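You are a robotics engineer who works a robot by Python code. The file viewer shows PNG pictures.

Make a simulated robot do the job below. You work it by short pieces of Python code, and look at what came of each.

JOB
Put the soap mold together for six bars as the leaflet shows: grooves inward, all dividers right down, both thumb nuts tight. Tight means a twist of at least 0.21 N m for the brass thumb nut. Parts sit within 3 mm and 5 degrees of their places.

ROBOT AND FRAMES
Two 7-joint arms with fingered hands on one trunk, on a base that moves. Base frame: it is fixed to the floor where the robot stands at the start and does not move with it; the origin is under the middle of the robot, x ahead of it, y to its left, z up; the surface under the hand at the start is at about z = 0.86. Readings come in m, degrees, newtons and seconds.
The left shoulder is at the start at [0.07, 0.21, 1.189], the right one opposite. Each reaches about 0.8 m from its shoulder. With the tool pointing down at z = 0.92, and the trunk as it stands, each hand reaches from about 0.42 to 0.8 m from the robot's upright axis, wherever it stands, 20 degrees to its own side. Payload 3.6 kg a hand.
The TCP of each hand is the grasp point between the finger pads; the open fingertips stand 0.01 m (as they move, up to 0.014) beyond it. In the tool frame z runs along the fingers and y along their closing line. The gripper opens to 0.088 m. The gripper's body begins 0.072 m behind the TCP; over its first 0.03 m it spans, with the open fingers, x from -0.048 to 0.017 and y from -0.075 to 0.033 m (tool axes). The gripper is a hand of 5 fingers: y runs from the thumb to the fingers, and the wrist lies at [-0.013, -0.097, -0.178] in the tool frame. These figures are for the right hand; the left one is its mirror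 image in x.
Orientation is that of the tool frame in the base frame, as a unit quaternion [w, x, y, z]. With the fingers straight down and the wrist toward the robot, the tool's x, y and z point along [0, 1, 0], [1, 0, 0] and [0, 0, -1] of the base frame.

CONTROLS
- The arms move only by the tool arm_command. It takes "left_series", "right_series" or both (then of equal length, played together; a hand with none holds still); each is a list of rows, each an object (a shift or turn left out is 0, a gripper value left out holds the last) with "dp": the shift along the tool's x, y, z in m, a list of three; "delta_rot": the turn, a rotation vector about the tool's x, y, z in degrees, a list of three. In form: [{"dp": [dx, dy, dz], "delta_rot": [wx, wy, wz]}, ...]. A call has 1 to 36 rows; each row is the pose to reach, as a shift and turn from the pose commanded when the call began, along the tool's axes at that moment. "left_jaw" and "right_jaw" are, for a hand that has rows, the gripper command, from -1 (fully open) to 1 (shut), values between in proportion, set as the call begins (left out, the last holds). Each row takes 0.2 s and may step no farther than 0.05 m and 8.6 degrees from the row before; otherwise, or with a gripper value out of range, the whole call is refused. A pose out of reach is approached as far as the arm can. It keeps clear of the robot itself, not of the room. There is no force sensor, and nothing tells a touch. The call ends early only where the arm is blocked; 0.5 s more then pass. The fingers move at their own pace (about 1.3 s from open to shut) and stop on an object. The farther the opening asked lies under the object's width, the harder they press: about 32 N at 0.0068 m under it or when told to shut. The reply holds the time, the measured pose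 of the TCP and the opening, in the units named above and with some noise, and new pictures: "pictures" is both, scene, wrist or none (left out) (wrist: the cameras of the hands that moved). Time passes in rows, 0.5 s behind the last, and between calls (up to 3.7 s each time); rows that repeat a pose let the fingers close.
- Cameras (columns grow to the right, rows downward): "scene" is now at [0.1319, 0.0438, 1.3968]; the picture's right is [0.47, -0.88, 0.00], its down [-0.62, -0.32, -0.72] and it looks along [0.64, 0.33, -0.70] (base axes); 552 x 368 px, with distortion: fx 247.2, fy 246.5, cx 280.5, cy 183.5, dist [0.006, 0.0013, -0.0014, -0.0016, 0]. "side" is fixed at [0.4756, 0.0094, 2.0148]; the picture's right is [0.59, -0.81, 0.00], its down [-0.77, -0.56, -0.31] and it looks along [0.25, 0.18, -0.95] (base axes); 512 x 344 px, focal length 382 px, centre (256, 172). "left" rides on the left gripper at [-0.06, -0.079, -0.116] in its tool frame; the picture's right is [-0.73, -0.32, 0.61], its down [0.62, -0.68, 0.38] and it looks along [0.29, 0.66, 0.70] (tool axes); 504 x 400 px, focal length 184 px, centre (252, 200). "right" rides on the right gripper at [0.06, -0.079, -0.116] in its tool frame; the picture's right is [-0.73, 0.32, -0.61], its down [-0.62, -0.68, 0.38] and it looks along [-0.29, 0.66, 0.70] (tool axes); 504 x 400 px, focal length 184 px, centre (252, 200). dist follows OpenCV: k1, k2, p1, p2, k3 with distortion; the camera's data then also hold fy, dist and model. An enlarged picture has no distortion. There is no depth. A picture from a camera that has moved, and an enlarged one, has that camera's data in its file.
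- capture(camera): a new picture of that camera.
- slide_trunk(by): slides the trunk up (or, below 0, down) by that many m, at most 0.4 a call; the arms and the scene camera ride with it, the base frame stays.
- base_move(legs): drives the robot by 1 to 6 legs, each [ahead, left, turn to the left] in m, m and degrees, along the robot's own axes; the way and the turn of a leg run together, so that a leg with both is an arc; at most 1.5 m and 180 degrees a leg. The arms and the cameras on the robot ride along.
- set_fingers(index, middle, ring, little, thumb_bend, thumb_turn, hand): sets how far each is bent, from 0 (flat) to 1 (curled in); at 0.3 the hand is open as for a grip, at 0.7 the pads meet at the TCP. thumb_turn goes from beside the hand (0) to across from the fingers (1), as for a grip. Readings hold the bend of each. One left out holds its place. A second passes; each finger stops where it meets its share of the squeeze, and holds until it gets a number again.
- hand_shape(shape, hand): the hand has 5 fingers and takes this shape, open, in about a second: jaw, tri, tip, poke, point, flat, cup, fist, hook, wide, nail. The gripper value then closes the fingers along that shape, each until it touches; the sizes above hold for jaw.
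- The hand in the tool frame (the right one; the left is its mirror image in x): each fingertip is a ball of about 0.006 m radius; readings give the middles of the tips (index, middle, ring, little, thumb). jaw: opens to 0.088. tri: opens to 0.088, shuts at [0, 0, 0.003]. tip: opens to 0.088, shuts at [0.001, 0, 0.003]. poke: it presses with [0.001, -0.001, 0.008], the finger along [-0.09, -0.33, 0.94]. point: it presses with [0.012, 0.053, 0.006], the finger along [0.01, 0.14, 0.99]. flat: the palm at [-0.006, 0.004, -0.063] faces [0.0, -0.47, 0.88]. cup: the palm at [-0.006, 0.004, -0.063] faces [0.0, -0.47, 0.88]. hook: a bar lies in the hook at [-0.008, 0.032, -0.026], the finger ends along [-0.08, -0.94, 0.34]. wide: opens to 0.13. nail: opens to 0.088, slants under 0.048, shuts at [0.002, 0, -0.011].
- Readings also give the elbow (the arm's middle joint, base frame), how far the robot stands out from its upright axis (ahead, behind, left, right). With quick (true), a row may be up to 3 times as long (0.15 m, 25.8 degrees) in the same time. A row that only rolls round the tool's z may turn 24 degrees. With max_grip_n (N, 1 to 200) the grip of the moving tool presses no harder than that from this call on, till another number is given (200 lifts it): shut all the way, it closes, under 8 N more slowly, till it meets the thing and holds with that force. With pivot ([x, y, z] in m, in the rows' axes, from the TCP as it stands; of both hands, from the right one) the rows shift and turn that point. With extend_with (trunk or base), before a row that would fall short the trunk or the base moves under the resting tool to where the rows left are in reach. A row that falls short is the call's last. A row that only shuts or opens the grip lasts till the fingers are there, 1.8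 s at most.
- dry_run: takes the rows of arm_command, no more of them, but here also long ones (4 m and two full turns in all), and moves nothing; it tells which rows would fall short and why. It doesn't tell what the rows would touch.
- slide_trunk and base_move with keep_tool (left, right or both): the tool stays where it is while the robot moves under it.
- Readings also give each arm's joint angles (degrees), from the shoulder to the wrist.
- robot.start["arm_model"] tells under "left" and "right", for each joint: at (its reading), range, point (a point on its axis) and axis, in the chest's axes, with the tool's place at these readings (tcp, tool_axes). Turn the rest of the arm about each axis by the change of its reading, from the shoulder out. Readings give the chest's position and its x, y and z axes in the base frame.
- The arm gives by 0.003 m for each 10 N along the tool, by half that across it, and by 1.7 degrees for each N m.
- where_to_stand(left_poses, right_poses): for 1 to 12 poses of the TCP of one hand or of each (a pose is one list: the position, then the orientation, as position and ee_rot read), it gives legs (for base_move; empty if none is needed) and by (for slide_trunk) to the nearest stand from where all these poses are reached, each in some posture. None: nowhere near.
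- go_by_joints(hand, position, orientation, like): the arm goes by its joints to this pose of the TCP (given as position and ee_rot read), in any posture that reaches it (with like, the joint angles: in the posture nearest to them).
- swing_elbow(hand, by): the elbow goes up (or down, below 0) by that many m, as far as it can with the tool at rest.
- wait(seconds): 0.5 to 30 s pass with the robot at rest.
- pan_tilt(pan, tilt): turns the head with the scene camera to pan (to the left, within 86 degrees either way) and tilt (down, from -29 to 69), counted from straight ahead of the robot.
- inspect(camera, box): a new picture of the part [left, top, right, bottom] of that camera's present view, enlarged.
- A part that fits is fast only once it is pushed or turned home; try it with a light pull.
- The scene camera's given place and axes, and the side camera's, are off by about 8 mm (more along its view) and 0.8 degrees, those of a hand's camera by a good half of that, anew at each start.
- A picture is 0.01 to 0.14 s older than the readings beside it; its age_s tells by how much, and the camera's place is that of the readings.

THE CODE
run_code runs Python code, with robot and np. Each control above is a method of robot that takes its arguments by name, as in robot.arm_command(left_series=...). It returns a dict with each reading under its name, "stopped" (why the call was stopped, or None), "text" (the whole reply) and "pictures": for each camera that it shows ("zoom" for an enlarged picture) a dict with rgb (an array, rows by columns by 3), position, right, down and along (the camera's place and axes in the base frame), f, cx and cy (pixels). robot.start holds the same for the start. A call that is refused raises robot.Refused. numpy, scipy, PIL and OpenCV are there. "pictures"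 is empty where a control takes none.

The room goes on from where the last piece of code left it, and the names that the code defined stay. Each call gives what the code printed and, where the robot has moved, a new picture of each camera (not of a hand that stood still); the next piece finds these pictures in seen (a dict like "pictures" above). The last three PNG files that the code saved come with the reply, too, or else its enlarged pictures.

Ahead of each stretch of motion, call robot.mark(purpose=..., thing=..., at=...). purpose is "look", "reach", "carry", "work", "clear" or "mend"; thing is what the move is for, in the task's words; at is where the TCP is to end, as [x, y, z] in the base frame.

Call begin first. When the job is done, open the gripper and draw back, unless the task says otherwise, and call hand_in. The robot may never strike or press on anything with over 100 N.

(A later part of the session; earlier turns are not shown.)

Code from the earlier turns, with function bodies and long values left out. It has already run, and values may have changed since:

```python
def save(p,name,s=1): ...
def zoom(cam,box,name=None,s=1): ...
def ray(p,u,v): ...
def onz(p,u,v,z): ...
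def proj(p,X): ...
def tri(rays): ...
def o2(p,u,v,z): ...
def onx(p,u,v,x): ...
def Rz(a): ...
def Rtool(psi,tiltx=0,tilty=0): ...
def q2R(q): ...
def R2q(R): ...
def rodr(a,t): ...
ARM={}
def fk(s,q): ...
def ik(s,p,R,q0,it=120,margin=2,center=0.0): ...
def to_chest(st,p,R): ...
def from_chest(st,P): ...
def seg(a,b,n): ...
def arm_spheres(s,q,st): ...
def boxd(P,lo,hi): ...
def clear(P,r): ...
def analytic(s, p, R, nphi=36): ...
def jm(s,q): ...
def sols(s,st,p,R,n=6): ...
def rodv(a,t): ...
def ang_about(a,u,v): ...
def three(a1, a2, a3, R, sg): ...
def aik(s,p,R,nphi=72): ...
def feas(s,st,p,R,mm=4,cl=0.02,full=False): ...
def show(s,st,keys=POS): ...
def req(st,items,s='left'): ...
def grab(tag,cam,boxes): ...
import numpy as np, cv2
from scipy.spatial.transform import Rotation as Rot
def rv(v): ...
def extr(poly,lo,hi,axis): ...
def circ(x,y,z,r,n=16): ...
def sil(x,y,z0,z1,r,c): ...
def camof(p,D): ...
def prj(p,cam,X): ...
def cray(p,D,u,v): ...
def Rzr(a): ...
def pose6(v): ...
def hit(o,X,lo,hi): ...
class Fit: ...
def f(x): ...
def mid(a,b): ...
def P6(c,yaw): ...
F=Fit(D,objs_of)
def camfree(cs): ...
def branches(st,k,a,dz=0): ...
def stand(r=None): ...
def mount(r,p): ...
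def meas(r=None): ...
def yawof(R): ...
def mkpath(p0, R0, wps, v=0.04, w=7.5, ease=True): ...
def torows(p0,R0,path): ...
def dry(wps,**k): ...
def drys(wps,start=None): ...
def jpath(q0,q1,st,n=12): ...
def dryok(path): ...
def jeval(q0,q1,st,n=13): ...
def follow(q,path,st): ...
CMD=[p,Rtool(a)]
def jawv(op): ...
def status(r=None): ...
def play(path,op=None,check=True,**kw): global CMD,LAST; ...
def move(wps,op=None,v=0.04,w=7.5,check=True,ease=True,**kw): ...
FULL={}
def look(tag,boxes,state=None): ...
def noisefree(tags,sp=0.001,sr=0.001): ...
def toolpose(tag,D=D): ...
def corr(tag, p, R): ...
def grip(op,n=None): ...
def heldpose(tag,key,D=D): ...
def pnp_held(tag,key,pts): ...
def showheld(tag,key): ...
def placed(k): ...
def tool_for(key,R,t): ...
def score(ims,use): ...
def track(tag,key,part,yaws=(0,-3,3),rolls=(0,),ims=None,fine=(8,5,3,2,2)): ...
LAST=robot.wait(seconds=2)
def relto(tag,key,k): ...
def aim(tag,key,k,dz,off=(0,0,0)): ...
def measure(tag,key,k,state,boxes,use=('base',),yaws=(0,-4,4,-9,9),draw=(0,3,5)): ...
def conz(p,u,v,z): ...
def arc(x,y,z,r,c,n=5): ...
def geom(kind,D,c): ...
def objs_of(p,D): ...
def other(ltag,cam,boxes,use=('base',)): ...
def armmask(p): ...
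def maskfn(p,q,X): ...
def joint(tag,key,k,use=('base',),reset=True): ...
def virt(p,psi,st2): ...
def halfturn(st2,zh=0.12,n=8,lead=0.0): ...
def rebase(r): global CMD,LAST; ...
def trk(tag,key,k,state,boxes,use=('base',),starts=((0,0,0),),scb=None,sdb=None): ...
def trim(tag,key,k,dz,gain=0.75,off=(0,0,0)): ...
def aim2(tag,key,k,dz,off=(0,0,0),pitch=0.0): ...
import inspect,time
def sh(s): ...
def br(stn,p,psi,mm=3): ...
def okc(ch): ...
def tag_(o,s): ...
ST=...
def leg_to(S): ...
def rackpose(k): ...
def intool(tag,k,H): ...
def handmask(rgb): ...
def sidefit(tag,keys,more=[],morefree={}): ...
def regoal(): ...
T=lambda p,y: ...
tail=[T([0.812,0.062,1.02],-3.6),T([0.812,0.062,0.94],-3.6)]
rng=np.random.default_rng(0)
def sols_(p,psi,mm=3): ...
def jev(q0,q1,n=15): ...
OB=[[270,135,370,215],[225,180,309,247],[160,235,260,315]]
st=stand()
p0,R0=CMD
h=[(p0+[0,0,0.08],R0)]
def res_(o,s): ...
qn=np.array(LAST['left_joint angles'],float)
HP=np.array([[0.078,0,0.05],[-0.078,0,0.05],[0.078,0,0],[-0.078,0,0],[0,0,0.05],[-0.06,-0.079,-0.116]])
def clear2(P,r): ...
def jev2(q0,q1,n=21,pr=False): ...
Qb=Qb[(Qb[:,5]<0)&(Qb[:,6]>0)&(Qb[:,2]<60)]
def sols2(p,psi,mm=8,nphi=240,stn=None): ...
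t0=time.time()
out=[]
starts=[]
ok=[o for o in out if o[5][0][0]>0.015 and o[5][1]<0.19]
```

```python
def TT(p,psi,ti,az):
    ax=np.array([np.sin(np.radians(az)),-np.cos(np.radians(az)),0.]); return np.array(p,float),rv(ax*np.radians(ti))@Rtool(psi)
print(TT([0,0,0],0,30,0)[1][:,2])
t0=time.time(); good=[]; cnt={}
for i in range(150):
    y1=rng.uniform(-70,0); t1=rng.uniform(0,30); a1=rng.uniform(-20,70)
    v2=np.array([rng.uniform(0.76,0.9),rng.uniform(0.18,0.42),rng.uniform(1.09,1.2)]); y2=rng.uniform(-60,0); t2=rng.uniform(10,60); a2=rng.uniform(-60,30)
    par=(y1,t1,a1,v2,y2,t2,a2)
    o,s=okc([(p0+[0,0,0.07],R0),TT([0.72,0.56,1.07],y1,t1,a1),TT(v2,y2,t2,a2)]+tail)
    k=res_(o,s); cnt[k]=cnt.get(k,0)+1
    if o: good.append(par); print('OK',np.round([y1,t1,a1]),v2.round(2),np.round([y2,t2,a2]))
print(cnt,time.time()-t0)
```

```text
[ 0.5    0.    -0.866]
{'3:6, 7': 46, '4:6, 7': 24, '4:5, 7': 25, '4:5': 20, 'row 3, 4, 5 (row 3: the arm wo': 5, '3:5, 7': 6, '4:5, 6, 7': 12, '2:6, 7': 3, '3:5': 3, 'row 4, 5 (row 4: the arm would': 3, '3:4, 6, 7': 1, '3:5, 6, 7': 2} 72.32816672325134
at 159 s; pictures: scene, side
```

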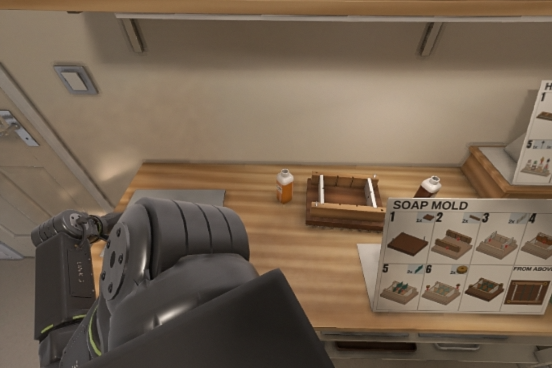

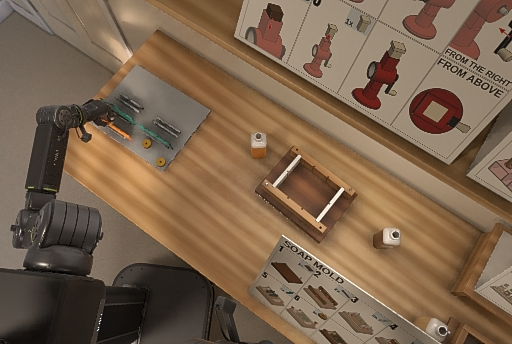

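```python
wps=[(p0+[-0.001,0,0.02],R0),(p0+[0.0,-0.005,0.08],R0),T([0.735,0.46,1.07],-55)]
path=mkpath(p0,R0,wps,v=0.035,w=7); print(len(path),okc(path))
if play(path):
    qs=np.array(LAST['left_joint angles'],float); print(LAST['left_elbow'],LAST['left_fingertips']); out=[]
    for pe,ye in [((0.812,0.062,1.04),-3.6),((0.812,0.062,1.06),-3.6),((0.80,0.12,1.06),-20),((0.79,0.2,1.07),-30)]:
        Q=sols2(pe,ye,mm=6,nphi=360); Q=Q[(Q[:,5]<0)&(Q[:,6]>0)&(Q[:,2]<60)&(Q[:,2]>-110)&(Q[:,4]>0)]; Q=Q[np.argsort(Q[:,0])][::max(1,len(Q)//12)]
        for q in Q: out.append((pe,ye,q,jev2(qs,q,n=15)))
    for o in sorted(out,key=lambda o:o[3][1])[:24]: r=o[3]; print(o[0],o[1],o[2].round().astype(int),'cl %.3f %s dev %.3f len %.2f sink %.3f tilt %.0f rot %.0f'%(r[0][0],r[0][1],*r[1:]))
    a=look('left60',OB,{**ST,'O':'h5'}); track('left60','h5','O',yaws=(0,-3,3))
```

```text
13 (True, 'every row is in reach')
t 162.6 stopped: None | tcp [0.7343 0.4602 1.0705] yaw -54.72 | err mm [-0.7  0.2  0.5] deg [0.04 0.25 0.28] | open 0.0 | q [-57.6, 28.9, 79.2, 111.4, -93.6, 74.5, 145.1] chest [0.1498, 0.3035, 1.3261]
[0.4088, 0.6188, 1.1847] [[-0.0073, 0.0044, 0.0032], [0.0059, 0.0035, 0.0028], [0.0207, -0.0045, -0.0552], [0.0313, -0.0056, -0.0587], [-0.0006, -0.0068, 0.0023]]
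(0.812, 0.062, 1.06) -3.6 [-52 140   8  94  72 -42 115] cl 0.033 mold dev 0.147 len 0.66 sink 0.000 tilt 51 rot 148
(0.812, 0.062, 1.06) -3.6 [-53 138   9  94  71 -43 114] cl 0.034 mold dev 0.148 len 0.66 sink 0.000 tilt 52 rot 147
(0.812, 0.062, 1.06) -3.6 [-53 137  11  94  70 -45 114] cl 0.036 mold dev 0.148 len 0.65 sink 0.000 tilt 52 rot 147
(0.812, 0.062, 1.06) -3.6 [-53 136  13  94  70 -46 113] cl 0.037 mold dev 0.149 len 0.65 sink 0.000 tilt 52 rot 146
(0.812, 0.062, 1.06) -3.6 [-54 134  14  94  69 -48 112] cl 0.039 mold dev 0.150 len 0.65 sink 0.000 tilt 52 rot 146
(0.812, 0.062, 1.06) -3.6 [-54 133  16  94  68 -49 111] cl 0.040 mold dev 0.152 len 0.65 sink 0.000 tilt 52 rot 145
(0.812, 0.062, 1.04) -3.6 [-56 141   8  93  70 -40 118] cl 0.013 mold dev 0.153 len 0.65 sink 0.000 tilt 50 rot 146
(0.812, 0.062, 1.04) -3.6 [-56 139   9  93  69 -42 118] cl 0.015 mold dev 0.153 len 0.65 sink 0.000 tilt 50 rot 145
(0.812, 0.062, 1.06) -3.6 [-55 131  18  94  67 -50 111] cl 0.042 mold dev 0.153 len 0.65 sink 0.000 tilt 53 rot 145
(0.812, 0.062, 1.04) -3.6 [-56 138  11  93  68 -43 117] cl 0.016 mold dev 0.154 len 0.65 sink 0.000 tilt 50 rot 144
(0.812, 0.062, 1.04) -3.6 [-57 137  13  93  68 -44 116] cl 0.018 mold dev 0.154 len 0.65 sink 0.000 tilt 51 rot 144
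(0.812, 0.062, 1.04) -3.6 [-57 135  14  93  67 -46 115] cl 0.019 mold dev 0.156 len 0.65 sink 0.000 tilt 51 rot 143
(0.812, 0.062, 1.06) -3.6 [-56 130  20  94  66 -52 110] cl 0.043 mold dev 0.156 len 0.65 sink 0.000 tilt 53 rot 144
(0.812, 0.062, 1.04) -3.6 [-58 134  16  93  66 -47 114] cl 0.021 mold dev 0.157 len 0.64 sink 0.000 tilt 51 rot 143
(0.812, 0.062, 1.06) -3.6 [-57 129  22  94  65 -53 109] cl 0.045 mold dev 0.158 len 0.65 sink 0.000 tilt 53 rot 144
(0.812, 0.062, 1.04) -3.6 [-58 132  18  93  65 -49 114] cl 0.023 mold dev 0.159 len 0.64 sink 0.000 tilt 51 rot 142
(0.812, 0.062, 1.04) -3.6 [-59 131  20  93  65 -50 113] cl 0.024 mold dev 0.161 len 0.64 sink 0.000 tilt 51 rot 142
(0.8, 0.12, 1.06) -20 [-42 109  14 107  52 -50  92] cl 0.039 bottle dev 0.161 len 0.63 sink 0.000 tilt 55 rot 138
(0.812, 0.062, 1.06) -3.6 [-58 127  24  94  64 -55 108] cl 0.047 mold dev 0.161 len 0.65 sink 0.000 tilt 53 rot 144
(0.8, 0.12, 1.06) -20 [-39 117   5 107  53 -44  99] cl 0.039 bottle dev 0.161 len 0.65 sink 0.000 tilt 52 rot 139
(0.812, 0.062, 1.04) -3.6 [-60 130  22  93  64 -51 112] cl 0.026 mold dev 0.163 len 0.64 sink 0.000 tilt 52 rot 142
(0.812, 0.062, 1.06) -3.6 [-59 126  26  94  64 -56 108] cl 0.047 mold dev 0.165 len 0.65 sink 0.000 tilt 54 rot 144
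(0.8, 0.12, 1.06) -20 [-47 105  23 107  51 -54  88] cl 0.039 bottle dev 0.167 len 0.61 sink 0.000 tilt 55 rot 138
(0.8, 0.12, 1.06) -20 [-38 125  -2 107  52 -37 107] cl 0.037 mold dev 0.168 len 0.66 sink 0.000 tilt 50 rot 139
[('left60', 214, 0.32), ('left60', 295, 0.39), ('left60', 150, 0.26)]
h5 in tool mm [ 0.85 -2.44 49.81] deg [ 1.72 -0.73  4.26] | world [0.7331 0.4637 1.02  ] yaw 39.60 up [ 0.0126 -0.0319  0.9994]
at 163 s; pictures: scene, left, side, 1386_zoom.png, 1387_zoom.png, 1388_zoom.png
```

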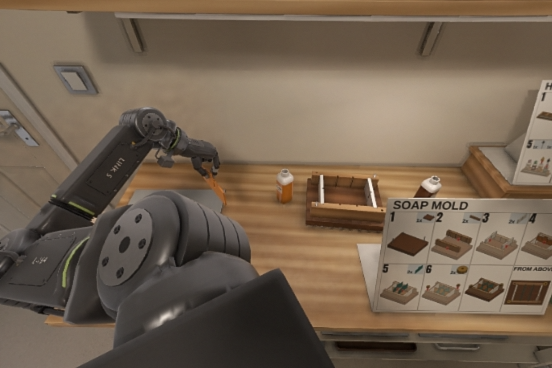

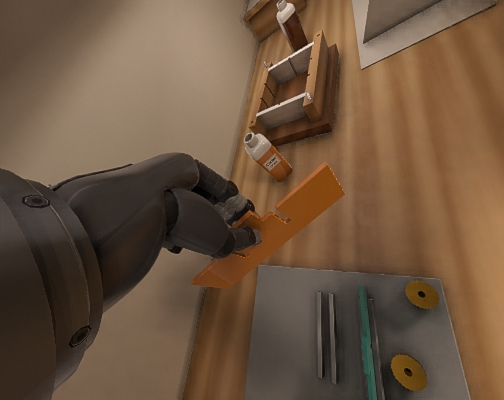

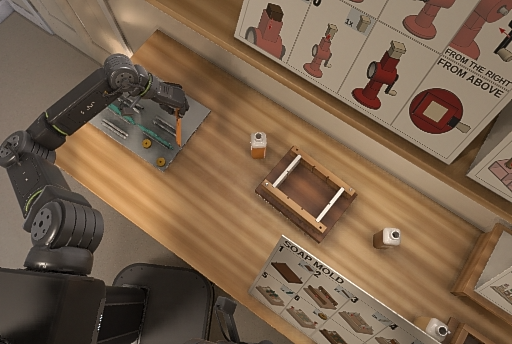

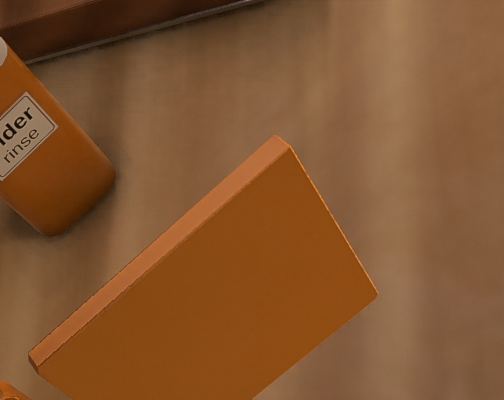

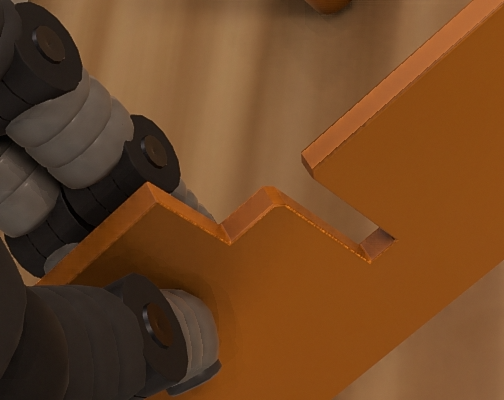

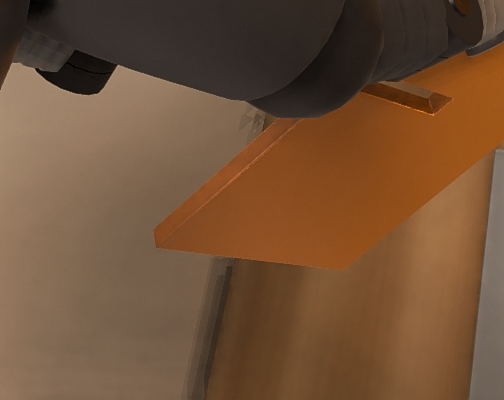

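```python
for pe,ye in [((0.80,0.12,1.06),-20),((0.812,0.062,1.06),-3.6),((0.812,0.062,1.0),-3.6),((0.812,0.062,0.94),-3.6)]:
    Q=sols2(pe,ye,mm=0,nphi=120); Q=Q[(Q[:,5]<0)&(Q[:,6]>0)&(Q[:,1]>20)]
    E=np.array([from_chest(st,fk('left',q)[2][3]) for q in Q]); i=np.argsort(E[:,2]); print(pe,ye,len(Q))
    for j in i[::2]: r=jev2(qs,Q[j],n=11); print('    ',Q[j].round().astype(int),E[j].round(2),'%.3f %s'%clear(*arm_spheres('left',Q[j],st)),'| cl %.3f %s dev %.3f tilt %.0f'%(r[0][0],r[0][1],r[1],r[4]))
```

```text
(0.8, 0.12, 1.06) -20 36
     [  9  64  -6 107  35 -81  58] [0.63 0.44 1.19] 0.086 leaf | cl 0.039 bottle dev 0.175 tilt 70
     [ 11  68 -11 107  38 -78  62] [0.64 0.45 1.22] 0.086 leaf | cl 0.039 bottle dev 0.172 tilt 70
     [ 14  73 -18 107  40 -75  66] [0.64 0.45 1.24] 0.086 leaf | cl 0.039 bottle dev 0.170 tilt 69
     [ 22  77 -29 107  42 -72  70] [0.65 0.45 1.26] 0.086 leaf | cl 0.039 bottle dev 0.179 tilt 70
     [ 37  81 -48 107  44 -68  74] [0.65 0.45 1.28] 0.086 leaf | cl 0.039 bottle dev 0.210 tilt 70
     [ 69  83 -83 107  46 -65  77] [0.66 0.44 1.31] 0.086 leaf | cl 0.035 bottle dev 0.279 tilt 72
     [ 104   82 -122  107   48  -61   81] [0.66 0.44 1.33] 0.086 leaf | cl 0.014 bottle dev 0.356 tilt 73
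     [ 116   80 -136  107   49  -59   83] [0.66 0.43 1.34] 0.086 leaf | cl 0.011 bottle dev 0.382 tilt 73
     [-56 101  34 107  49 -57  85] [0.66 0.43 1.35] 0.086 leaf | cl 0.039 bottle dev 0.178 tilt 56
     [-46 106  21 107  51 -54  89] [0.66 0.42 1.37] 0.086 leaf | cl 0.039 bottle dev 0.166 tilt 55
     [-42 110  13 107  52 -50  93] [0.66 0.41 1.39] 0.086 leaf | cl 0.039 bottle dev 0.161 tilt 54
     [-39 115   7 107  52 -46  97] [0.66 0.4  1.41] 0.084 shelf | cl 0.039 bottle dev 0.160 tilt 53
     [-38 119   3 107  53 -42 101] [0.66 0.38 1.43] 0.085 shelf | cl 0.039 bottle dev 0.162 tilt 52
     [-38 124  -1 107  52 -38 106] [0.65 0.36 1.44] 0.084 shelf | cl 0.038 mold dev 0.166 tilt 50
     [-39 129  -4 107  52 -34 111] [0.64 0.35 1.46] 0.086 leaf | cl 0.019 leaf dev 0.171 tilt 49
     [-39 133  -7 107  50 -30 117] [0.64 0.33 1.47] 0.086 leaf | cl -0.001 leaf dev 0.177 tilt 47
     [-40 138 -11 107  48 -27 124] [0.63 0.31 1.48] 0.086 leaf | cl 0.009 leaf dev 0.182 tilt 46
     [-42 143 -13 107  44 -23 132] [0.62 0.29 1.49] 0.086 leaf | cl 0.009 leaf dev 0.187 tilt 44
(0.812, 0.062, 1.06) -3.6 25
     [ 66  67 -75  94  43 -81  88] [0.67 0.37 1.28] 0.092 leaf | cl 0.046 bottle dev 0.197 tilt 76
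     [ 77  68 -89  94  47 -77  91] [0.67 0.36 1.3 ] 0.092 leaf | cl 0.033 bottle dev 0.235 tilt 77
     [  88   67 -104   94   50  -74   94] [0.67 0.36 1.32] 0.092 leaf | cl 0.021 bottle dev 0.275 tilt 78
     [  99   66 -118   94   53  -71   97] [0.67 0.35 1.34] 0.086 shelf | cl 0.009 bottle dev 0.314 tilt 79
     [ 107   63 -129   94   56  -67  100] [0.67 0.35 1.35] 0.081 shelf | cl -0.001 leaf dev 0.350 tilt 80
     [ 113   60 -139   94   59  -63  103] [0.67 0.34 1.37] 0.081 shelf | cl 0.003 leaf dev 0.384 tilt 82
     [ 116   59 -144   94   60  -61  104] [0.67 0.33 1.38] 0.081 shelf | cl -0.011 leaf dev 0.400 tilt 83
     [-60 125  29  94  63 -57 107] [0.66 0.32 1.4 ] 0.082 shelf | cl 0.047 mold dev 0.168 tilt 54
     [-57 129  22  94  65 -53 109] [0.66 0.31 1.41] 0.083 shelf | cl 0.047 mold dev 0.158 tilt 53
     [-54 133  16  94  68 -49 111] [0.65 0.29 1.43] 0.085 shelf | cl 0.042 mold dev 0.152 tilt 52
     [-53 137  11  94  70 -45 114] [0.64 0.28 1.44] 0.088 shelf | cl 0.036 mold dev 0.148 tilt 52
     [-52 141   6  94  73 -41 116] [0.63 0.26 1.45] 0.091 shelf | cl 0.029 mold dev 0.147 tilt 51
     [-52 145   2  94  75 -36 118] [0.62 0.25 1.46] 0.092 leaf | cl 0.023 mold dev 0.149 tilt 51
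(0.812, 0.062, 1.0) -3.6 25
     [ 40  60 -48  90  31 -80  83] [0.65 0.36 1.21] 0.064 leaf | cl -0.005 mold dev 0.156 tilt 70
     [ 47  62 -59  90  34 -78  87] [0.66 0.36 1.23] 0.064 leaf | cl -0.005 mold dev 0.165 tilt 71
     [ 55  64 -70  90  37 -75  90] [0.66 0.36 1.24] 0.064 leaf | cl -0.005 mold dev 0.188 tilt 72
     [ 65  65 -83  90  41 -73  94] [0.67 0.36 1.26] 0.064 leaf | cl -0.005 mold dev 0.219 tilt 73
     [ 74  65 -96  90  44 -70  97] [0.67 0.35 1.28] 0.064 leaf | cl -0.005 mold dev 0.255 tilt 75
     [  84   64 -109   90   47  -67  100] [0.67 0.34 1.3 ] 0.065 leaf | cl -0.005 mold dev 0.292 tilt 76
     [  92   62 -121   90   49  -64  104] [0.67 0.33 1.32] 0.065 leaf | cl -0.011 leaf dev 0.328 tilt 78
     [  99   60 -131   90   52  -60  107] [0.67 0.32 1.33] 0.065 leaf | cl -0.037 leaf dev 0.362 tilt 80
     [ 104   57 -140   90   55  -57  110] [0.67 0.31 1.35] 0.065 leaf | cl -0.033 leaf dev 0.395 tilt 81
     [-66 134  19  90  62 -46 118] [0.66 0.27 1.39] 0.065 leaf | cl -0.005 mold dev 0.168 tilt 48
     [-64 138  14  90  64 -42 121] [0.65 0.26 1.4 ] 0.065 leaf | cl -0.005 mold dev 0.162 tilt 48
     [-63 142   9  90  66 -38 124] [0.64 0.24 1.41] 0.065 leaf | cl -0.005 mold dev 0.159 tilt 48
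     [-63 146   4  90  68 -34 127] [0.63 0.22 1.42] 0.065 leaf | cl -0.005 mold dev 0.158 tilt 48
(0.812, 0.062, 0.94) -3.6 40
     [ 20  21   7  83  -9 -79  46] [0.53 0.3  1.07] 0.050 leaf | cl -0.005 mold dev 0.158 tilt 62
     [ 19  25   3  83  -5 -80  50] [0.54 0.31 1.07] 0.053 leaf | cl -0.005 mold dev 0.157 tilt 62
     [ 19  29  -2  83  -2 -80  54] [0.55 0.32 1.08] 0.055 leaf | cl -0.005 mold dev 0.155 tilt 62
     [ 20  32  -7  83   2 -80  58] [0.56 0.33 1.09] 0.057 leaf | cl -0.005 mold dev 0.154 tilt 62
     [ 20  36 -12  83   6 -80  62] [0.58 0.34 1.1 ] 0.057 leaf | cl -0.005 mold dev 0.153 tilt 62
     [ 22  40 -17  83  10 -79  66] [0.59 0.34 1.11] 0.057 leaf | cl -0.005 mold dev 0.152 tilt 63
     [ 23  44 -23  83  13 -78  70] [0.6  0.35 1.13] 0.057 leaf | cl -0.005 mold dev 0.151 tilt 63
     [ 26  47 -29  83  17 -77  74] [0.61 0.35 1.14] 0.057 leaf | cl -0.005 mold dev 0.151 tilt 64
     [ 29  50 -36  83  20 -76  78] [0.62 0.36 1.16] 0.057 leaf | cl -0.005 mold dev 0.152 tilt 64
     [ 33  53 -44  83  24 -75  82] [0.63 0.36 1.17] 0.057 leaf | cl -0.005 mold dev 0.155 tilt 65
     [ 38  56 -52  83  27 -73  86] [0.64 0.35 1.19] 0.057 leaf | cl -0.005 mold dev 0.161 tilt 66
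     [ 44  58 -62  83  30 -71  90] [0.65 0.35 1.2 ] 0.057 leaf | cl -0.005 mold dev 0.172 tilt 67
     [ 51  60 -73  83  33 -69  93] [0.66 0.35 1.22] 0.057 leaf | cl -0.005 mold dev 0.188 tilt 69
     [ 58  60 -84  83  36 -66  97] [0.66 0.34 1.24] 0.057 leaf | cl -0.005 mold dev 0.216 tilt 70
     [ 66  60 -95  83  39 -64 101] [0.67 0.34 1.25] 0.057 leaf | cl -0.014 leaf dev 0.247 tilt 72
     [  74   60 -106   83   42  -61  104] [0.67 0.33 1.27] 0.057 leaf | cl -0.020 leaf dev 0.281 tilt 74
     [  81   58 -117   83   45  -58  107] [0.67 0.32 1.28] 0.057 leaf | cl -0.033 leaf dev 0.314 tilt 76
     [  87   56 -127   83   48  -56  111] [0.67 0.31 1.3 ] 0.057 leaf | cl -0.043 leaf dev 0.347 tilt 78
     [  92   54 -135   83   50  -52  114] [0.67 0.29 1.31] 0.057 leaf | cl -0.042 leaf dev 0.380 tilt 80
     [  96   51 -143   83   52  -49  117] [0.67 0.28 1.33] 0.057 leaf | cl -0.038 leaf dev 0.411 tilt 83
at 163 s; pictures: none, as the robot has not moved
```

```python
pe,ye=np.array([0.803,0.11,1.05]),-18
Q=sols2(pe,ye,mm=3,nphi=360); Q=Q[(Q[:,5]<0)&(Q[:,6]>0)&(Q[:,1]>20)]
qe=Q[np.argmin(np.abs(Q[:,0]-24)+np.abs(Q[:,2]+30))]; print(qe.round())
r=jev2(qs,qe,n=15,pr=True); print(r)
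```

```text
[ 24.  73. -31. 105.  40. -74.  70.]
[0.733 0.461 1.072] tilt 0 yaw -55 (np.float64(0.08011571097750536), 'rack')
[0.752 0.372 1.08 ] tilt 16 yaw -62 (np.float64(0.09461877329822685), 'bottle')
[0.763 0.294 1.104] tilt 31 yaw -65 (np.float64(0.05475226194555231), 'bottle')
[0.771 0.229 1.135] tilt 44 yaw -65 (np.float64(0.08873957087128886), 'bottle')
[0.779 0.177 1.167] tilt 55 yaw -59 (np.float64(0.11463367633821991), 'leaf')
[0.788 0.136 1.194] tilt 63 yaw -47 (np.float64(0.12110905054056426), 'leaf')
[0.798 0.102 1.212] tilt 68 yaw -32 (np.float64(0.13368155897757475), 'shelf')
[0.81  0.073 1.218] tilt 70 yaw -21 (np.float64(0.12891121997460997), 'shelf')
[0.82  0.049 1.213] tilt 67 yaw -16 (np.float64(0.12286944944870604), 'wall')
[0.828 0.03  1.196] tilt 62 yaw -14 (np.float64(0.1210620004225702), 'wall')
[0.832 0.021 1.17 ] tilt 53 yaw -15 (np.float64(0.11280558170859709), 'leaf')
[0.831 0.022 1.138] tilt 42 yaw -17 (np.float64(0.10149271774326507), 'mold')
[0.826 0.038 1.104] tilt 29 yaw -18 (np.float64(0.0701717815391315), 'mold')
[0.817 0.068 1.073] tilt 15 yaw -19 (np.float64(0.04722776859025391), 'mold')
[0.803 0.11  1.05 ] tilt 0 yaw -18 (np.float64(0.036960277852806096), 'mold')
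((np.float64(0.036960277852806096), 'mold'), np.float64(0.1748025986182957), np.float64(0.6741158368677634), np.float64(0.0), np.float64(69.74466747331488), np.float64(160.4154749886113))
at 163 s; pictures: none, as the robot has not moved
```

```python
Re=Rtool(ye)
try:
    LAST=robot.go_by_joints(hand='left',position=pe.tolist(),orientation=[float(x) for x in R2q(Re)],like=[float(x) for x in qe]); CMD=[pe.copy(),Re]; status(); print(LAST['left_elbow'],LAST['left_fingertips'])
    a=look('left61',OB,{**ST,'O':'h5'}); track('left61','h5','O',yaws=(0,-3,3,-6,6)); F.draw(FULL['left61'],'a.png')
except robot.Refused as e: print('refused',e)
```

```text
refused it found no way there; nothing moved
at 163 s; pictures: scene, side
```

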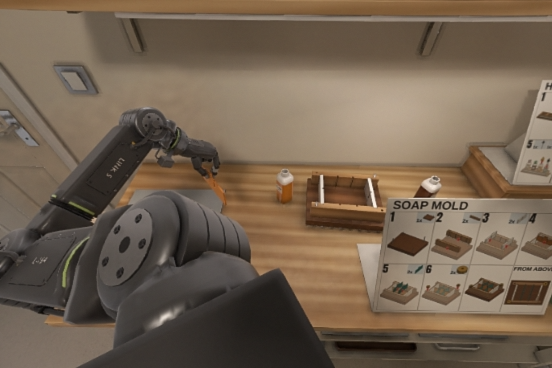

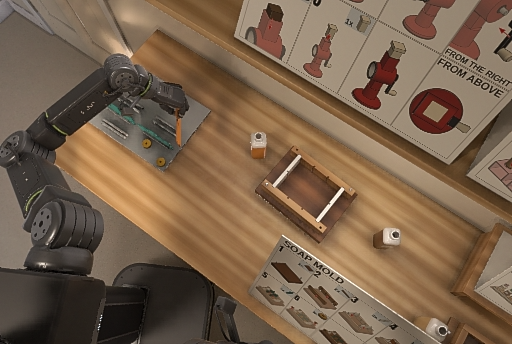

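```python
out=[]
for pe_,ye_ in [((0.81,0.07,1.04),-5),((0.81,0.07,1.08),-5),((0.81,0.07,1.12),-10),((0.81,0.05,1.10),-25),((0.81,0.05,1.05),-25),((0.82,0.05,1.10),-45),((0.82,0.05,1.05),-45),((0.82,0.05,1.14),-35),((0.81,0.05,1.05),-70),((0.81,0.05,1.1),-70)]:
    Q=sols2(pe_,ye_,mm=4,nphi=240); Q=Q[(Q[:,5]<0)&(Q[:,6]>-90)&(Q[:,1]>20)&(Q[:,1]<88)&(Q[:,0]>-5)]
    if len(Q)==0: print(pe_,ye_,'none'); continue
    Q=Q[np.argsort(Q[:,2])][::max(1,len(Q)//10)]; rs=sorted([(jev2(qs,q,n=15),q) for q in Q],key=lambda x:x[0][1])
    for r,q in rs[:2]: print(pe_,ye_,q.round().astype(int),'cl %.3f %s dev %.3f len %.2f sink %.3f tilt %.0f rot %.0f'%(r[0][0],r[0][1],*r[1:])); out.append((pe_,ye_,q,r))
```

```text
(0.81, 0.07, 1.04) -5 [ 70  69 -83  95  44 -76  91] cl 0.026 bottle dev 0.228 len 0.85 sink 0.000 tilt 75 rot 176
(0.81, 0.07, 1.04) -5 [ 75  69 -91  95  45 -74  92] cl 0.024 bottle dev 0.247 len 0.89 sink 0.000 tilt 76 rot 178
(0.81, 0.07, 1.08) -5 [ 86  70 -98  97  50 -77  91] cl 0.033 bottle dev 0.262 len 0.93 sink 0.004 tilt 78 rot 184
(0.81, 0.07, 1.08) -5 [  90   70 -102   97   50  -76   91] cl 0.033 bottle dev 0.273 len 0.95 sink 0.005 tilt 79 rot 185
(0.81, 0.07, 1.12) -10 [  94   72 -101   99   53  -77   83] cl 0.044 bottle dev 0.267 len 0.95 sink 0.002 tilt 80 rot 186
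(0.81, 0.07, 1.12) -10 [  98   72 -105   99   54  -76   84] cl 0.045 bottle dev 0.278 len 0.97 sink 0.003 tilt 80 rot 187
(0.81, 0.05, 1.1) -25 [ 51  69 -49  97  45 -76  61] cl 0.049 bottle dev 0.145 len 0.71 sink 0.000 tilt 74 rot 166
(0.81, 0.05, 1.1) -25 [ 56  70 -56  97  47 -74  62] cl 0.047 bottle dev 0.156 len 0.74 sink 0.000 tilt 74 rot 167
(0.81, 0.05, 1.05) -25 [ 38  64 -40  95  39 -73  60] cl 0.037 mold dev 0.149 len 0.66 sink 0.000 tilt 71 rot 159
(0.81, 0.05, 1.05) -25 [ 34  61 -33  95  36 -75  57] cl 0.037 mold dev 0.149 len 0.64 sink 0.000 tilt 70 rot 159
(0.82, 0.05, 1.1) -45 [ 39  68 -33  93  54 -67  32] cl 0.058 bottle dev 0.133 len 0.65 sink 0.000 tilt 72 rot 161
(0.82, 0.05, 1.1) -45 [ 44  70 -41  93  56 -64  34] cl 0.053 bottle dev 0.134 len 0.68 sink 0.000 tilt 72 rot 160
(0.82, 0.05, 1.05) -45 [ 33  65 -32  90  50 -61  33] cl 0.037 mold dev 0.146 len 0.64 sink 0.000 tilt 69 rot 154
(0.82, 0.05, 1.05) -45 [ 28  61 -22  90  47 -65  29] cl 0.037 mold dev 0.150 len 0.62 sink 0.000 tilt 69 rot 157
(0.82, 0.05, 1.14) -35 [ 48  68 -37  95  51 -76  44] cl 0.050 shelf dev 0.121 len 0.67 sink 0.000 tilt 75 rot 167
(0.82, 0.05, 1.14) -35 [ 52  70 -43  95  53 -75  45] cl 0.050 shelf dev 0.126 len 0.69 sink 0.000 tilt 75 rot 167
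(0.81, 0.05, 1.05) -70 [ 40  70 -43  85  76 -51  -1] cl 0.037 mold dev 0.149 len 0.67 sink 0.000 tilt 70 rot 158
(0.81, 0.05, 1.05) -70 [ 32  66 -30  85  72 -56  -3] cl 0.037 mold dev 0.151 len 0.64 sink 0.000 tilt 70 rot 160
(0.81, 0.05, 1.1) -70 [ 41  71 -36  88  76 -59  -1] cl 0.061 bottle dev 0.134 len 0.66 sink 0.000 tilt 73 rot 164
(0.81, 0.05, 1.1) -70 [ 50  74 -49  88  79 -55   0] cl 0.056 bottle dev 0.137 len 0.70 sink 0.000 tilt 73 rot 163
at 163 s; pictures: none, as the robot has not moved
```

```python
def tryj(pe,ye,like):
    global LAST,CMD
    Re=Rtool(ye)
    try:
        LAST=robot.go_by_joints(hand='left',position=[float(x) for x in pe],orientation=[float(x) for x in R2q(Re)],like=[float(x) for x in like]); CMD=[np.array(pe,float),Re]; status(); print(LAST['left_elbow'],LAST['left_fingertips']); return True
    except robot.Refused as e: print('refused',pe,ye,e); return False
print(R2q(Rtool(0)),R2q(CMD[1]),LAST['left_ee_rot'])
for pe_,ye_,lk in [((0.81,0.05,1.1),-25,[51,69,-49,97,45,-76,61]),((0.82,0.05,1.1),-45,[39,68,-33,93,54,-67,32]),((0.82,0.05,1.14),-35,[48,68,-37,95,51,-76,44])]:
    if tryj(pe_,ye_,lk):
        a=look('left61',OB,{**ST,'O':'h5'}); track('left61','h5','O',yaws=(0,-3,3,-6,6)); F.draw(FULL['left61'],'a.png'); break
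```

```text
[0.0, 0.7071067811865475, 0.7071067811865475, 0.0] [-1.0842021724855047e-19, 0.9537169507482268, 0.3007057995042731, -5.421010862427523e-20] [-0.001, 0.953, 0.303, -0.002]
refused (0.81, 0.05, 1.1) -25 it found no way there; nothing moved
refused (0.82, 0.05, 1.1) -45 it found no way there; nothing moved
refused (0.82, 0.05, 1.14) -35 it found no way there; nothing moved
at 163 s; pictures: scene, side
```

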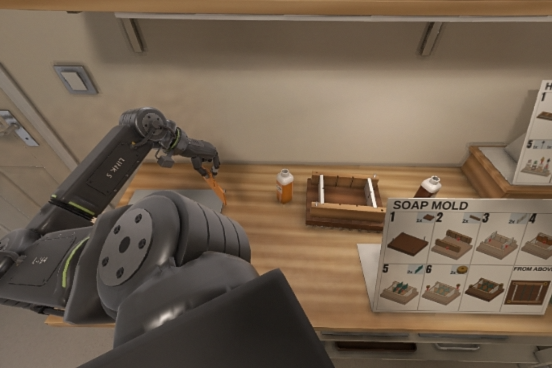

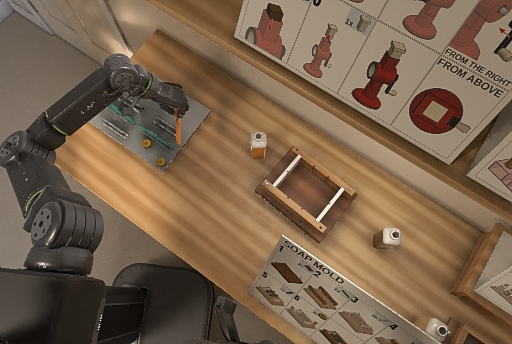

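```python
st=stand(); p0,R0=CMD
for S in [(0.17,0.14,-85,1.327),(0.17,0.20,-85,1.327),(0.17,0.14,-85,1.39),(0.17,0.10,-75,1.39),(0.175,0.2,-90,1.39)]:
    print(S); 
    for z in (1.01,0.94): print('   ',z,br(S,[0.812,0.062,z],-183.6))
Qs=sols2(p0,-55,mm=0,nphi=120); Qs=Qs[(Qs[:,5]>0)]
E=np.array([from_chest(st,fk('left',q)[2][3]) for q in Qs]); i=np.argsort(np.arctan2(E[:,2]-1.25,E[:,1]-0.42))
for j in i[::2]: print(Qs[j].round().astype(int),E[j].round(2))
```

```text
(0.17, 0.14, -85, 1.327)
    1.01 
    0.94 
(0.17, 0.2, -85, 1.327)
    1.01 
    0.94 
(0.17, 0.14, -85, 1.39)
    1.01 
    0.94 
(0.17, 0.1, -75, 1.39)
    1.01 
    0.94 
(0.175, 0.2, -90, 1.39)
    1.01 
    0.94 
[-51  29  80 111 -97  80 144] [0.42 0.6  1.16]
[-57  29  79 111 -94  75 145] [0.41 0.62 1.18]
[-62  30  78 111 -91  70 145] [0.41 0.63 1.2 ]
[ 104  147 -104  111  -82   57  144] [0.41 0.65 1.26]
[  98  146 -104  111  -79   52  143] [0.42 0.65 1.28]
[  93  144 -105  111  -74   47  141] [0.42 0.65 1.31]
[  87  143 -105  111  -69   43  139] [0.43 0.65 1.33]
[  81  142 -105  111  -64   38  136] [0.44 0.65 1.35]
[  75  141 -105  111  -57   34  132] [0.44 0.64 1.38]
[  69  140 -104  111  -49   29  126] [0.45 0.64 1.4 ]
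[  63  138 -104  111  -39   26  118] [0.46 0.63 1.42]
[  57  137 -103  111  -26   23  108] [0.48 0.62 1.43]
[  50  136 -102  111  -11   22   95] [0.49 0.6  1.45]
[  44  135 -101  111    5   21   82] [0.5  0.59 1.47]
[  37  134 -100  111   20   22   69] [0.51 0.57 1.48]
[ 30 133 -99 111  34  25  57] [0.52 0.56 1.49]
[ 23 133 -97 111  45  28  49] [0.54 0.54 1.5 ]
[ 16 132 -96 111  54  32  42] [0.55 0.52 1.5 ]
[  9 132 -94 111  61  36  37] [0.56 0.5  1.51]
[  2 132 -92 111  67  41  34] [0.58 0.48 1.51]
[ -6 132 -90 111  72  45  31] [0.59 0.46 1.51]
[167  48  92 111  77  50  29] [0.6  0.44 1.5 ]
[163  48  93 111  79  53  29] [0.61 0.43 1.5 ]
[160  48  93 111  81  55  28] [0.61 0.42 1.5 ]
[156  48  94 111  83  58  28] [0.62 0.41 1.49]
[153  48  95 111  84  60  27] [0.62 0.4  1.49]
[149  48  96 111  86  63  27] [0.63 0.39 1.48]
[145  47  97 111  88  65  27] [0.63 0.38 1.48]
[142  47  98 111  90  68  27] [0.64 0.37 1.47]
[138  47  98 111  91  70  27] [0.64 0.36 1.47]
[135  46  99 111  93  73  27] [0.64 0.35 1.46]
[132  46 100 111  94  75  27] [0.65 0.34 1.45]
[128  46 100 111  96  78  27] [0.65 0.33 1.44]
[125  45 101 111  98  80  28] [0.65 0.32 1.43]
at 163 s; pictures: none, as the robot has not moved
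```

```python
d=robot.dry_run(left_series=torows(*CMD,[T([0.78,0.22,1.07],-70)])); print(d)
d=robot.dry_run(left_series=torows(*CMD,[T([0.78,0.22,1.07],-70),T([0.812,0.062,1.03],-3.6)])); print(d['text'])
d=robot.where_to_stand(left_poses=[[0.812,0.062,0.942]+R2q(Rtool(-3.6))]); print(d['text'])
print(LAST['text'])
```

```text
{'stopped': None, 'text': 'every row is in reach\nleft fingertips at the last pose, as now bent (base frame): [[0.774, 0.214, 1.066], [0.786, 0.219, 1.066], [0.798, 0.231, 1.124], [0.807, 0.236, 1.128], [0.776, 0.226, 1.067]]', 'every row is in reach': '', 'left fingertips at the last pose, as now bent (base frame)': [[0.774, 0.214, 1.066], [0.786, 0.219, 1.066], [0.798, 0.231, 1.124], [0.807, 0.236, 1.128], [0.776, 0.226, 1.067]], 'pictures': {}}
left hand would fall short: row 2 (row 2: joint 6, 7 at its end (1 is at the shoulder); short by 0.138 m and 56.0 degrees; another posture of the arm reaches the last pose; with extend_with the robot looks for a place from which the rows are in reach)
left fingertips at the last pose, as now bent (base frame): [[0.816, 0.055, 1.027], [0.816, 0.068, 1.027], [0.81, 0.084, 1.085], [0.809, 0.094, 1.089], [0.805, 0.062, 1.028]]
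legs: []
by: 0.0
time_s: 162.6
left_position: [0.7343, 0.4602, 1.0705]
left_ee_rot: [-0.001, 0.953, 0.303, -0.002]
left_opening: 0.0
left_shape: tri
left_bend: [0.71, 0.71, 1.0, 1.0, 0.69, 1.0]
left_fingertips: [[-0.0073, 0.0044, 0.0032], [0.0059, 0.0035, 0.0028], [0.0207, -0.0045, -0.0552], [0.0313, -0.0056, -0.0587], [-0.0006, -0.0068, 0.0023]]
left_joint angles: [-57.6, 28.9, 79.2, 111.4, -93.6, 74.5, 145.1]
left_elbow: [0.4088, 0.6188, 1.1847]
right_position: [0.4315, -0.0759, 1.3269]
right_ee_rot: [-0.001, 0.966, 0.258, 0.0]
right_opening: 0.0875
right_shape: jaw
right_bend: [0.3, 0.3, 0.3, 0.3, 0.3, 0.97]
right_fingertips: [[0.0047, 0.0495, 0.0024], [-0.0093, 0.0498, 0.003], [-0.0229, 0.05, 0.0004], [-0.0362, 0.0484, -0.0162], [0.0003, -0.0495, 0.0013]]
right_joint angles: [128.8, 11.9, -99.0, 99.4, 90.4, -81.2, 87.4]
right_elbow: [0.0914, -0.0887, 1.5143]
left joints allow a turn about the tool's z of: [30.0, -20.0]
trunk travel left (down, up): [-0.861, 0.079]
robot x, y, heading: [0.1504, 0.3035, -60.1]
stands out: [0.534, 0.267, 0.644, 0.298]
chest position: [0.1498, 0.3035, 1.3261]
chest axes: [[0.4985, -0.8669, -0.0009], [0.8669, 0.4985, -0.0016], [0.0018, 0.0, 1.0]]
head pan, tilt: [61.9, 46.1]
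at 163 s; pictures: scene, side
```

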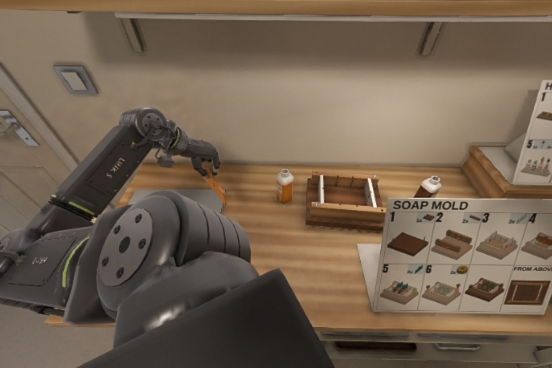

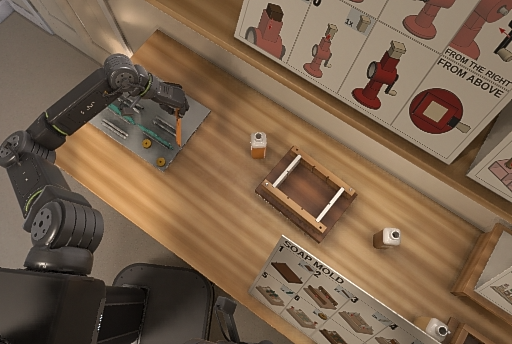

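```python
qe=np.array([30,66,-34,97,36,-74,64.]); qm=qs+0.66*(qe-qs)
r=jev2(qs,qm,n=9,pr=True); print(qm.round(),r)
pc_,Rc_=fk('left',qm)[:2]; pm=from_chest(st,pc_); Rm=Rz(st[2])@Rc_
def tryjR(pe,Re,like):
    global LAST,CMD
    try:
        LAST=robot.go_by_joints(hand='left',position=[float(x) for x in pe],orientation=[float(x) for x in R2q(Re)],like=[float(x) for x in like]); CMD=[np.array(pe,float),Re]; status(); print(LAST['left_elbow'],LAST['left_fingertips']); return True
    except robot.Refused as e: print('refused',pe,e); return False
if r[0][0]>0.04: ok=tryjR(pm,Rm,qm)
```

```text
[0.731 0.461 1.073] tilt 0 yaw -55 (np.float64(0.08061571097750553), 'rack')
[0.753 0.363 1.079] tilt 18 yaw -62 (np.float64(0.08446600587868888), 'bottle')
[0.768 0.278 1.104] tilt 35 yaw -64 (np.float64(0.0533164125735457), 'bottle')
[0.782 0.211 1.137] tilt 50 yaw -60 (np.float64(0.09790350408439329), 'bottle')
[0.796 0.158 1.167] tilt 61 yaw -48 (np.float64(0.12269376817674735), 'leaf')
[0.812 0.115 1.188] tilt 67 yaw -32 (np.float64(0.12330407437741997), 'wall')
[0.827 0.079 1.194] tilt 69 yaw -18 (np.float64(0.11041826510657227), 'wall')
[0.84  0.049 1.186] tilt 66 yaw -13 (np.float64(0.10265584717860554), 'wall')
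[0.848 0.026 1.165] tilt 59 yaw -12 (np.float64(0.10244181527339191), 'wall')
[  0.  53.   4. 102.  -8. -24.  92.] ((np.float64(0.0533164125735457), 'bottle'), np.float64(0.043654022094942214), np.float64(0.4850814891930513), np.float64(0.0), np.float64(69.074138745882), np.float64(97.5215483311665))
refused [0.8479 0.0262 1.1646] it found no way there; nothing moved
at 163 s; pictures: scene, side
```

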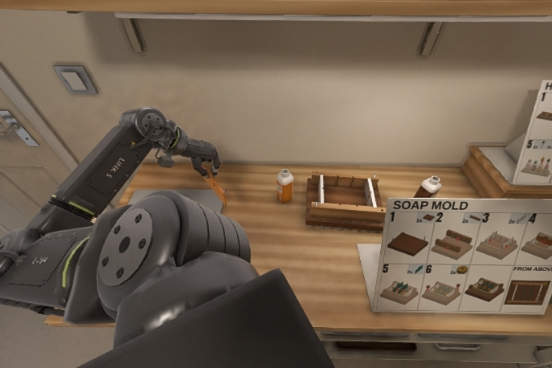

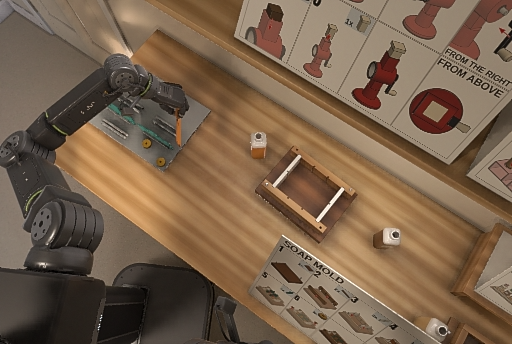

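```python
def fkw(q):
    pc_,Rc_=fk('left',q)[:2]; return from_chest(st,pc_),Rz(st[2])@Rc_
WT=np.array([0.013,-0.097,-0.178])
def jrows(qa,qb,n,off=(0,0,0),hump=None):
    out=[]
    for t in np.linspace(0,1,n+1)[1:]:
        q=qa+(qb-qa)*t+(0 if hump is None else np.array(hump)*np.sin(np.pi*t)); p,R=fkw(q); w=p+R@WT; R=rv(np.radians(np.array(off))*np.sin(np.pi*t))@R; out.append((w-R@WT,R))
    return out
t0=time.time()
for qe in [np.array([30,66,-34,97,36,-74,64.]),np.array([24,73,-31,105,40,-74,70.])]:
    print(fkw(qe)[0],[res_(*okc(jrows(qs,qe,12,(0,0,dz))+tail)) for dz in range(-24,25,4)])
print(okc(jrows(qs,qe,12)+tail)[1]); print(time.time()-t0)
```

```text
[0.8138 0.0829 1.0351] ['OK', 'OK', 'OK', '1:5, 7', '1:5, 7', '1:5, 7', '1:5, 7', '1:5, 7', '9:5, 7', '9:5, 7', '9:5, 7', '9:5, 7', '9:5']
[0.7946 0.1085 1.0468] ['OK', 'OK', 'OK', 'OK', 'OK', '1:5, 7', '1:5, 7', '1:5, 7', '1:5, 7', '9:5, 7', '9:5, 7', '9:5, 7', '9:5, 7']
row 10, 11, 12, 13, 14 (row 10: joint 5, 7 at its end (1 is at the shoulder); short by 0.027 m and 11.0 degrees; another posture of the arm reaches the last pose; with extend_with the robot looks for a place from which the rows are in reach)
9.806449174880981
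at 163 s; pictures: scene, side
```

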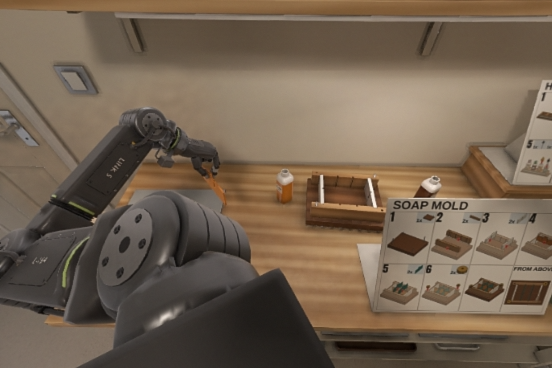

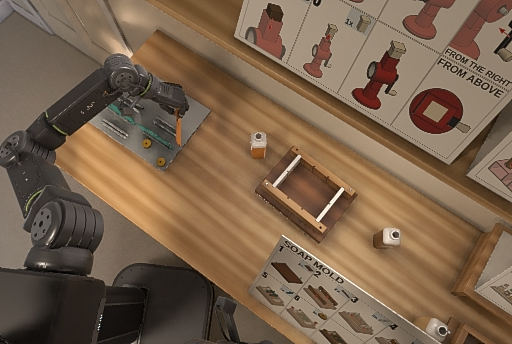

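```python
def swing(qe,dz,sc,n=12):
    rows=jrows(qs,qe,n,(0,0,dz)); out=[]
    for p,R in rows:
        w=p+R@WT; z=R[:,2]; ax=np.cross([0,0,-1.],z); s_=np.linalg.norm(ax); an=np.arctan2(s_,-z[2])
        R2=rv(-(1-sc)*an*ax/max(s_,1e-9))@R; out.append((w-R2@WT,R2))
    return out
qe=np.array([24,73,-31,105,40,-74,70.]); t0=time.time()
for sc in (1,0.85,0.7,0.55,0.4):
    print(sc,[res_(*okc(swing(qe,dz,sc)+tail)) for dz in (-60,-48,-36,-28,-20,-12,-4)])
print(time.time()-t0)
```

```text
1 ["row 10 (row 10: the arm can't ", 'OK', 'OK', 'OK', 'OK', 'OK', '1:5, 7']
0.85 ['1:7', "row 9 (row 9: the arm can't ta", 'OK', 'OK', 'OK', '1:5, 7', '1:5, 7']
0.7 ['9:7', '9:7', '1:5, 6, 7', 'OK', '1:5, 7', '1:5, 7', '1:5, 7']
0.55 ['9:7', '1:6, 7', '1:1, 2', '1:6, 7', '1:5, 6, 7', '1:5, 7', '9:5, 7']
0.4 ['1:6, 7', '1:1, 2', '1:6, 7', '1:6, 7', '1:6, 7', '1:5, 6, 7', '9:5, 7']
14.251126527786255
at 163 s; pictures: scene, side
```

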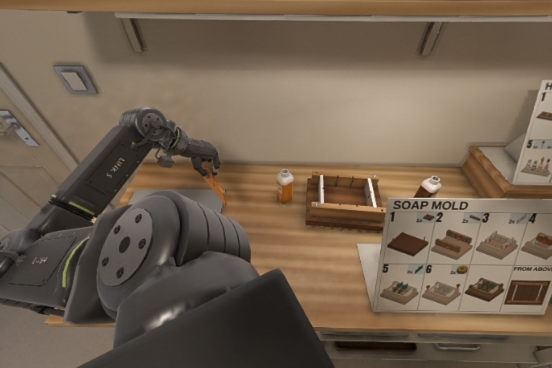

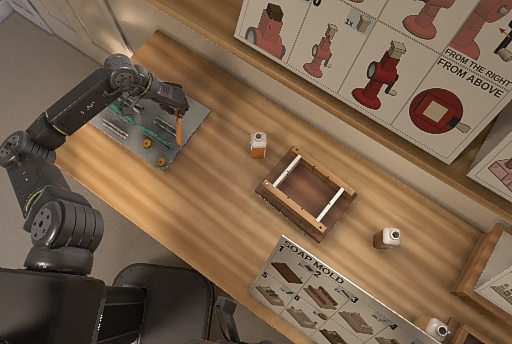

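```python
Rg_,tg_=placed('O'); pt,Rt=tool_for('h5',Rg_,tg_+[0,0,0.068]); pt=pt-np.array([0.001,0,0]); print(pt,yawof(Rt))
sw=swing(qe,-26,0.9,n=12)
path=mkpath(*CMD,sw[:-1]+[(pt+[-0.003,0.01,0.035],Rtool(-12)),(pt,Rt)],v=0.04,w=7.8); print(len(path))
HB=np.array([[0,-0.02,-0.05],[0.01,-0.05,-0.1],[0.013,-0.097,-0.178]])
cl=[clear2(np.vstack([p+HP@R.T,p+HB@R.T]),np.r_[[0.005]*5,0.025,0.05,0.05,0.055]) for p,R in path]
print([('%.3f'%c[0],c[1]) for c in cl])
o,s=okc(path+[(pt-[0,0,0.07],Rt)]); print(s)
```

```text
[0.8121 0.0612 1.0102] -7.841664930721523
25
[('0.077', 'rack'), ('0.082', 'rack'), ('0.105', 'bottle'), ('0.066', 'bottle'), ('0.042', 'bottle'), ('0.054', 'bottle'), ('0.078', 'bottle'), ('0.114', 'leaf'), ('0.082', 'leaf'), ('0.062', 'leaf'), ('0.063', 'leaf'), ('0.077', 'leaf'), ('0.079', 'leaf'), ('0.078', 'leaf'), ('0.079', 'leaf'), ('0.085', 'leaf'), ('0.081', 'leaf'), ('0.075', 'mold'), ('0.062', 'mold'), ('0.050', 'mold'), ('0.043', 'mold'), ('0.039', 'mold'), ('0.036', 'mold'), ('0.015', 'mold'), ('-0.004', 'mold')]
every row is in reach
at 163 s; pictures: scene, side
```

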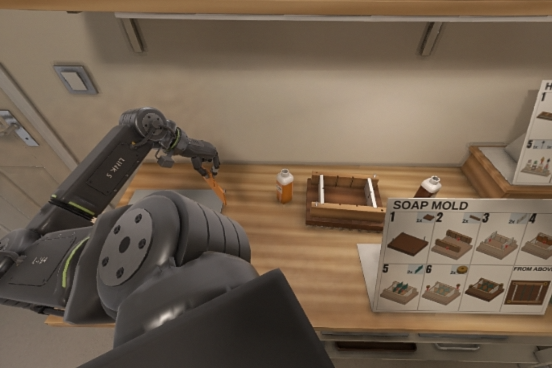

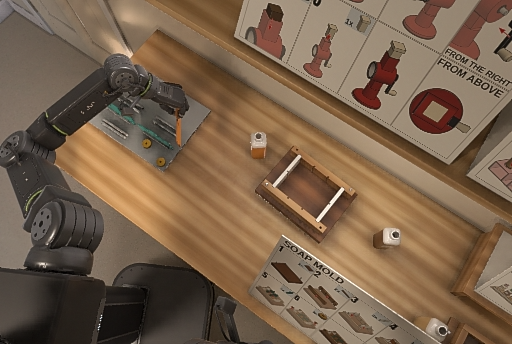

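```python
pt2=pt+[0,0,0.010]
path=mkpath(*CMD,sw[:-1]+[(pt+[-0.003,0.01,0.035],Rtool(-12)),(pt2,Rt)],v=0.04,w=7.8); o,s=okc(path+[(pt-[0,0,0.07],Rt)]); print(len(path),s)
if o:
    play(path); print(LAST['left_elbow'],LAST['left_fingertips'])
    a=look('left61',OB,{**ST,'O':'h5'}); track('left61','h5','O',yaws=(0,-3,3,-6,6)); F.draw(FULL['left61'],'a.png')
```

```text
25 every row is in reach
t 168.4 stopped: None | tcp [0.8138 0.0606 1.02  ] yaw -7.53 | err mm [ 1.7 -0.6 -0.2] deg [0.07 0.32 0.31] | open 0.0 | q [49.3, 65.6, -60.0, 94.0, 35.1, -76.6, 84.9] chest [0.1521, 0.3021, 1.3237]
[0.662, 0.3725, 1.2377] [[-0.0077, 0.0049, 0.0028], [0.0085, 0.0027, 0.0038], [0.0207, -0.0045, -0.0552], [0.0313, -0.0056, -0.0587], [0.0003, -0.0071, 0.0016]]
[('left61', 208, 0.22), ('left61', 289, 0.19), ('left61', 168, 0.29)]
h5 in tool mm [ 2.91 -4.89 49.91] deg [ 5.42 -3.12  6.82] | world [0.811  0.0629 0.9689] yaw 89.30 up [ 0.0681 -0.0476  0.9965]
at 168 s; pictures: scene, left, side, a.png
```

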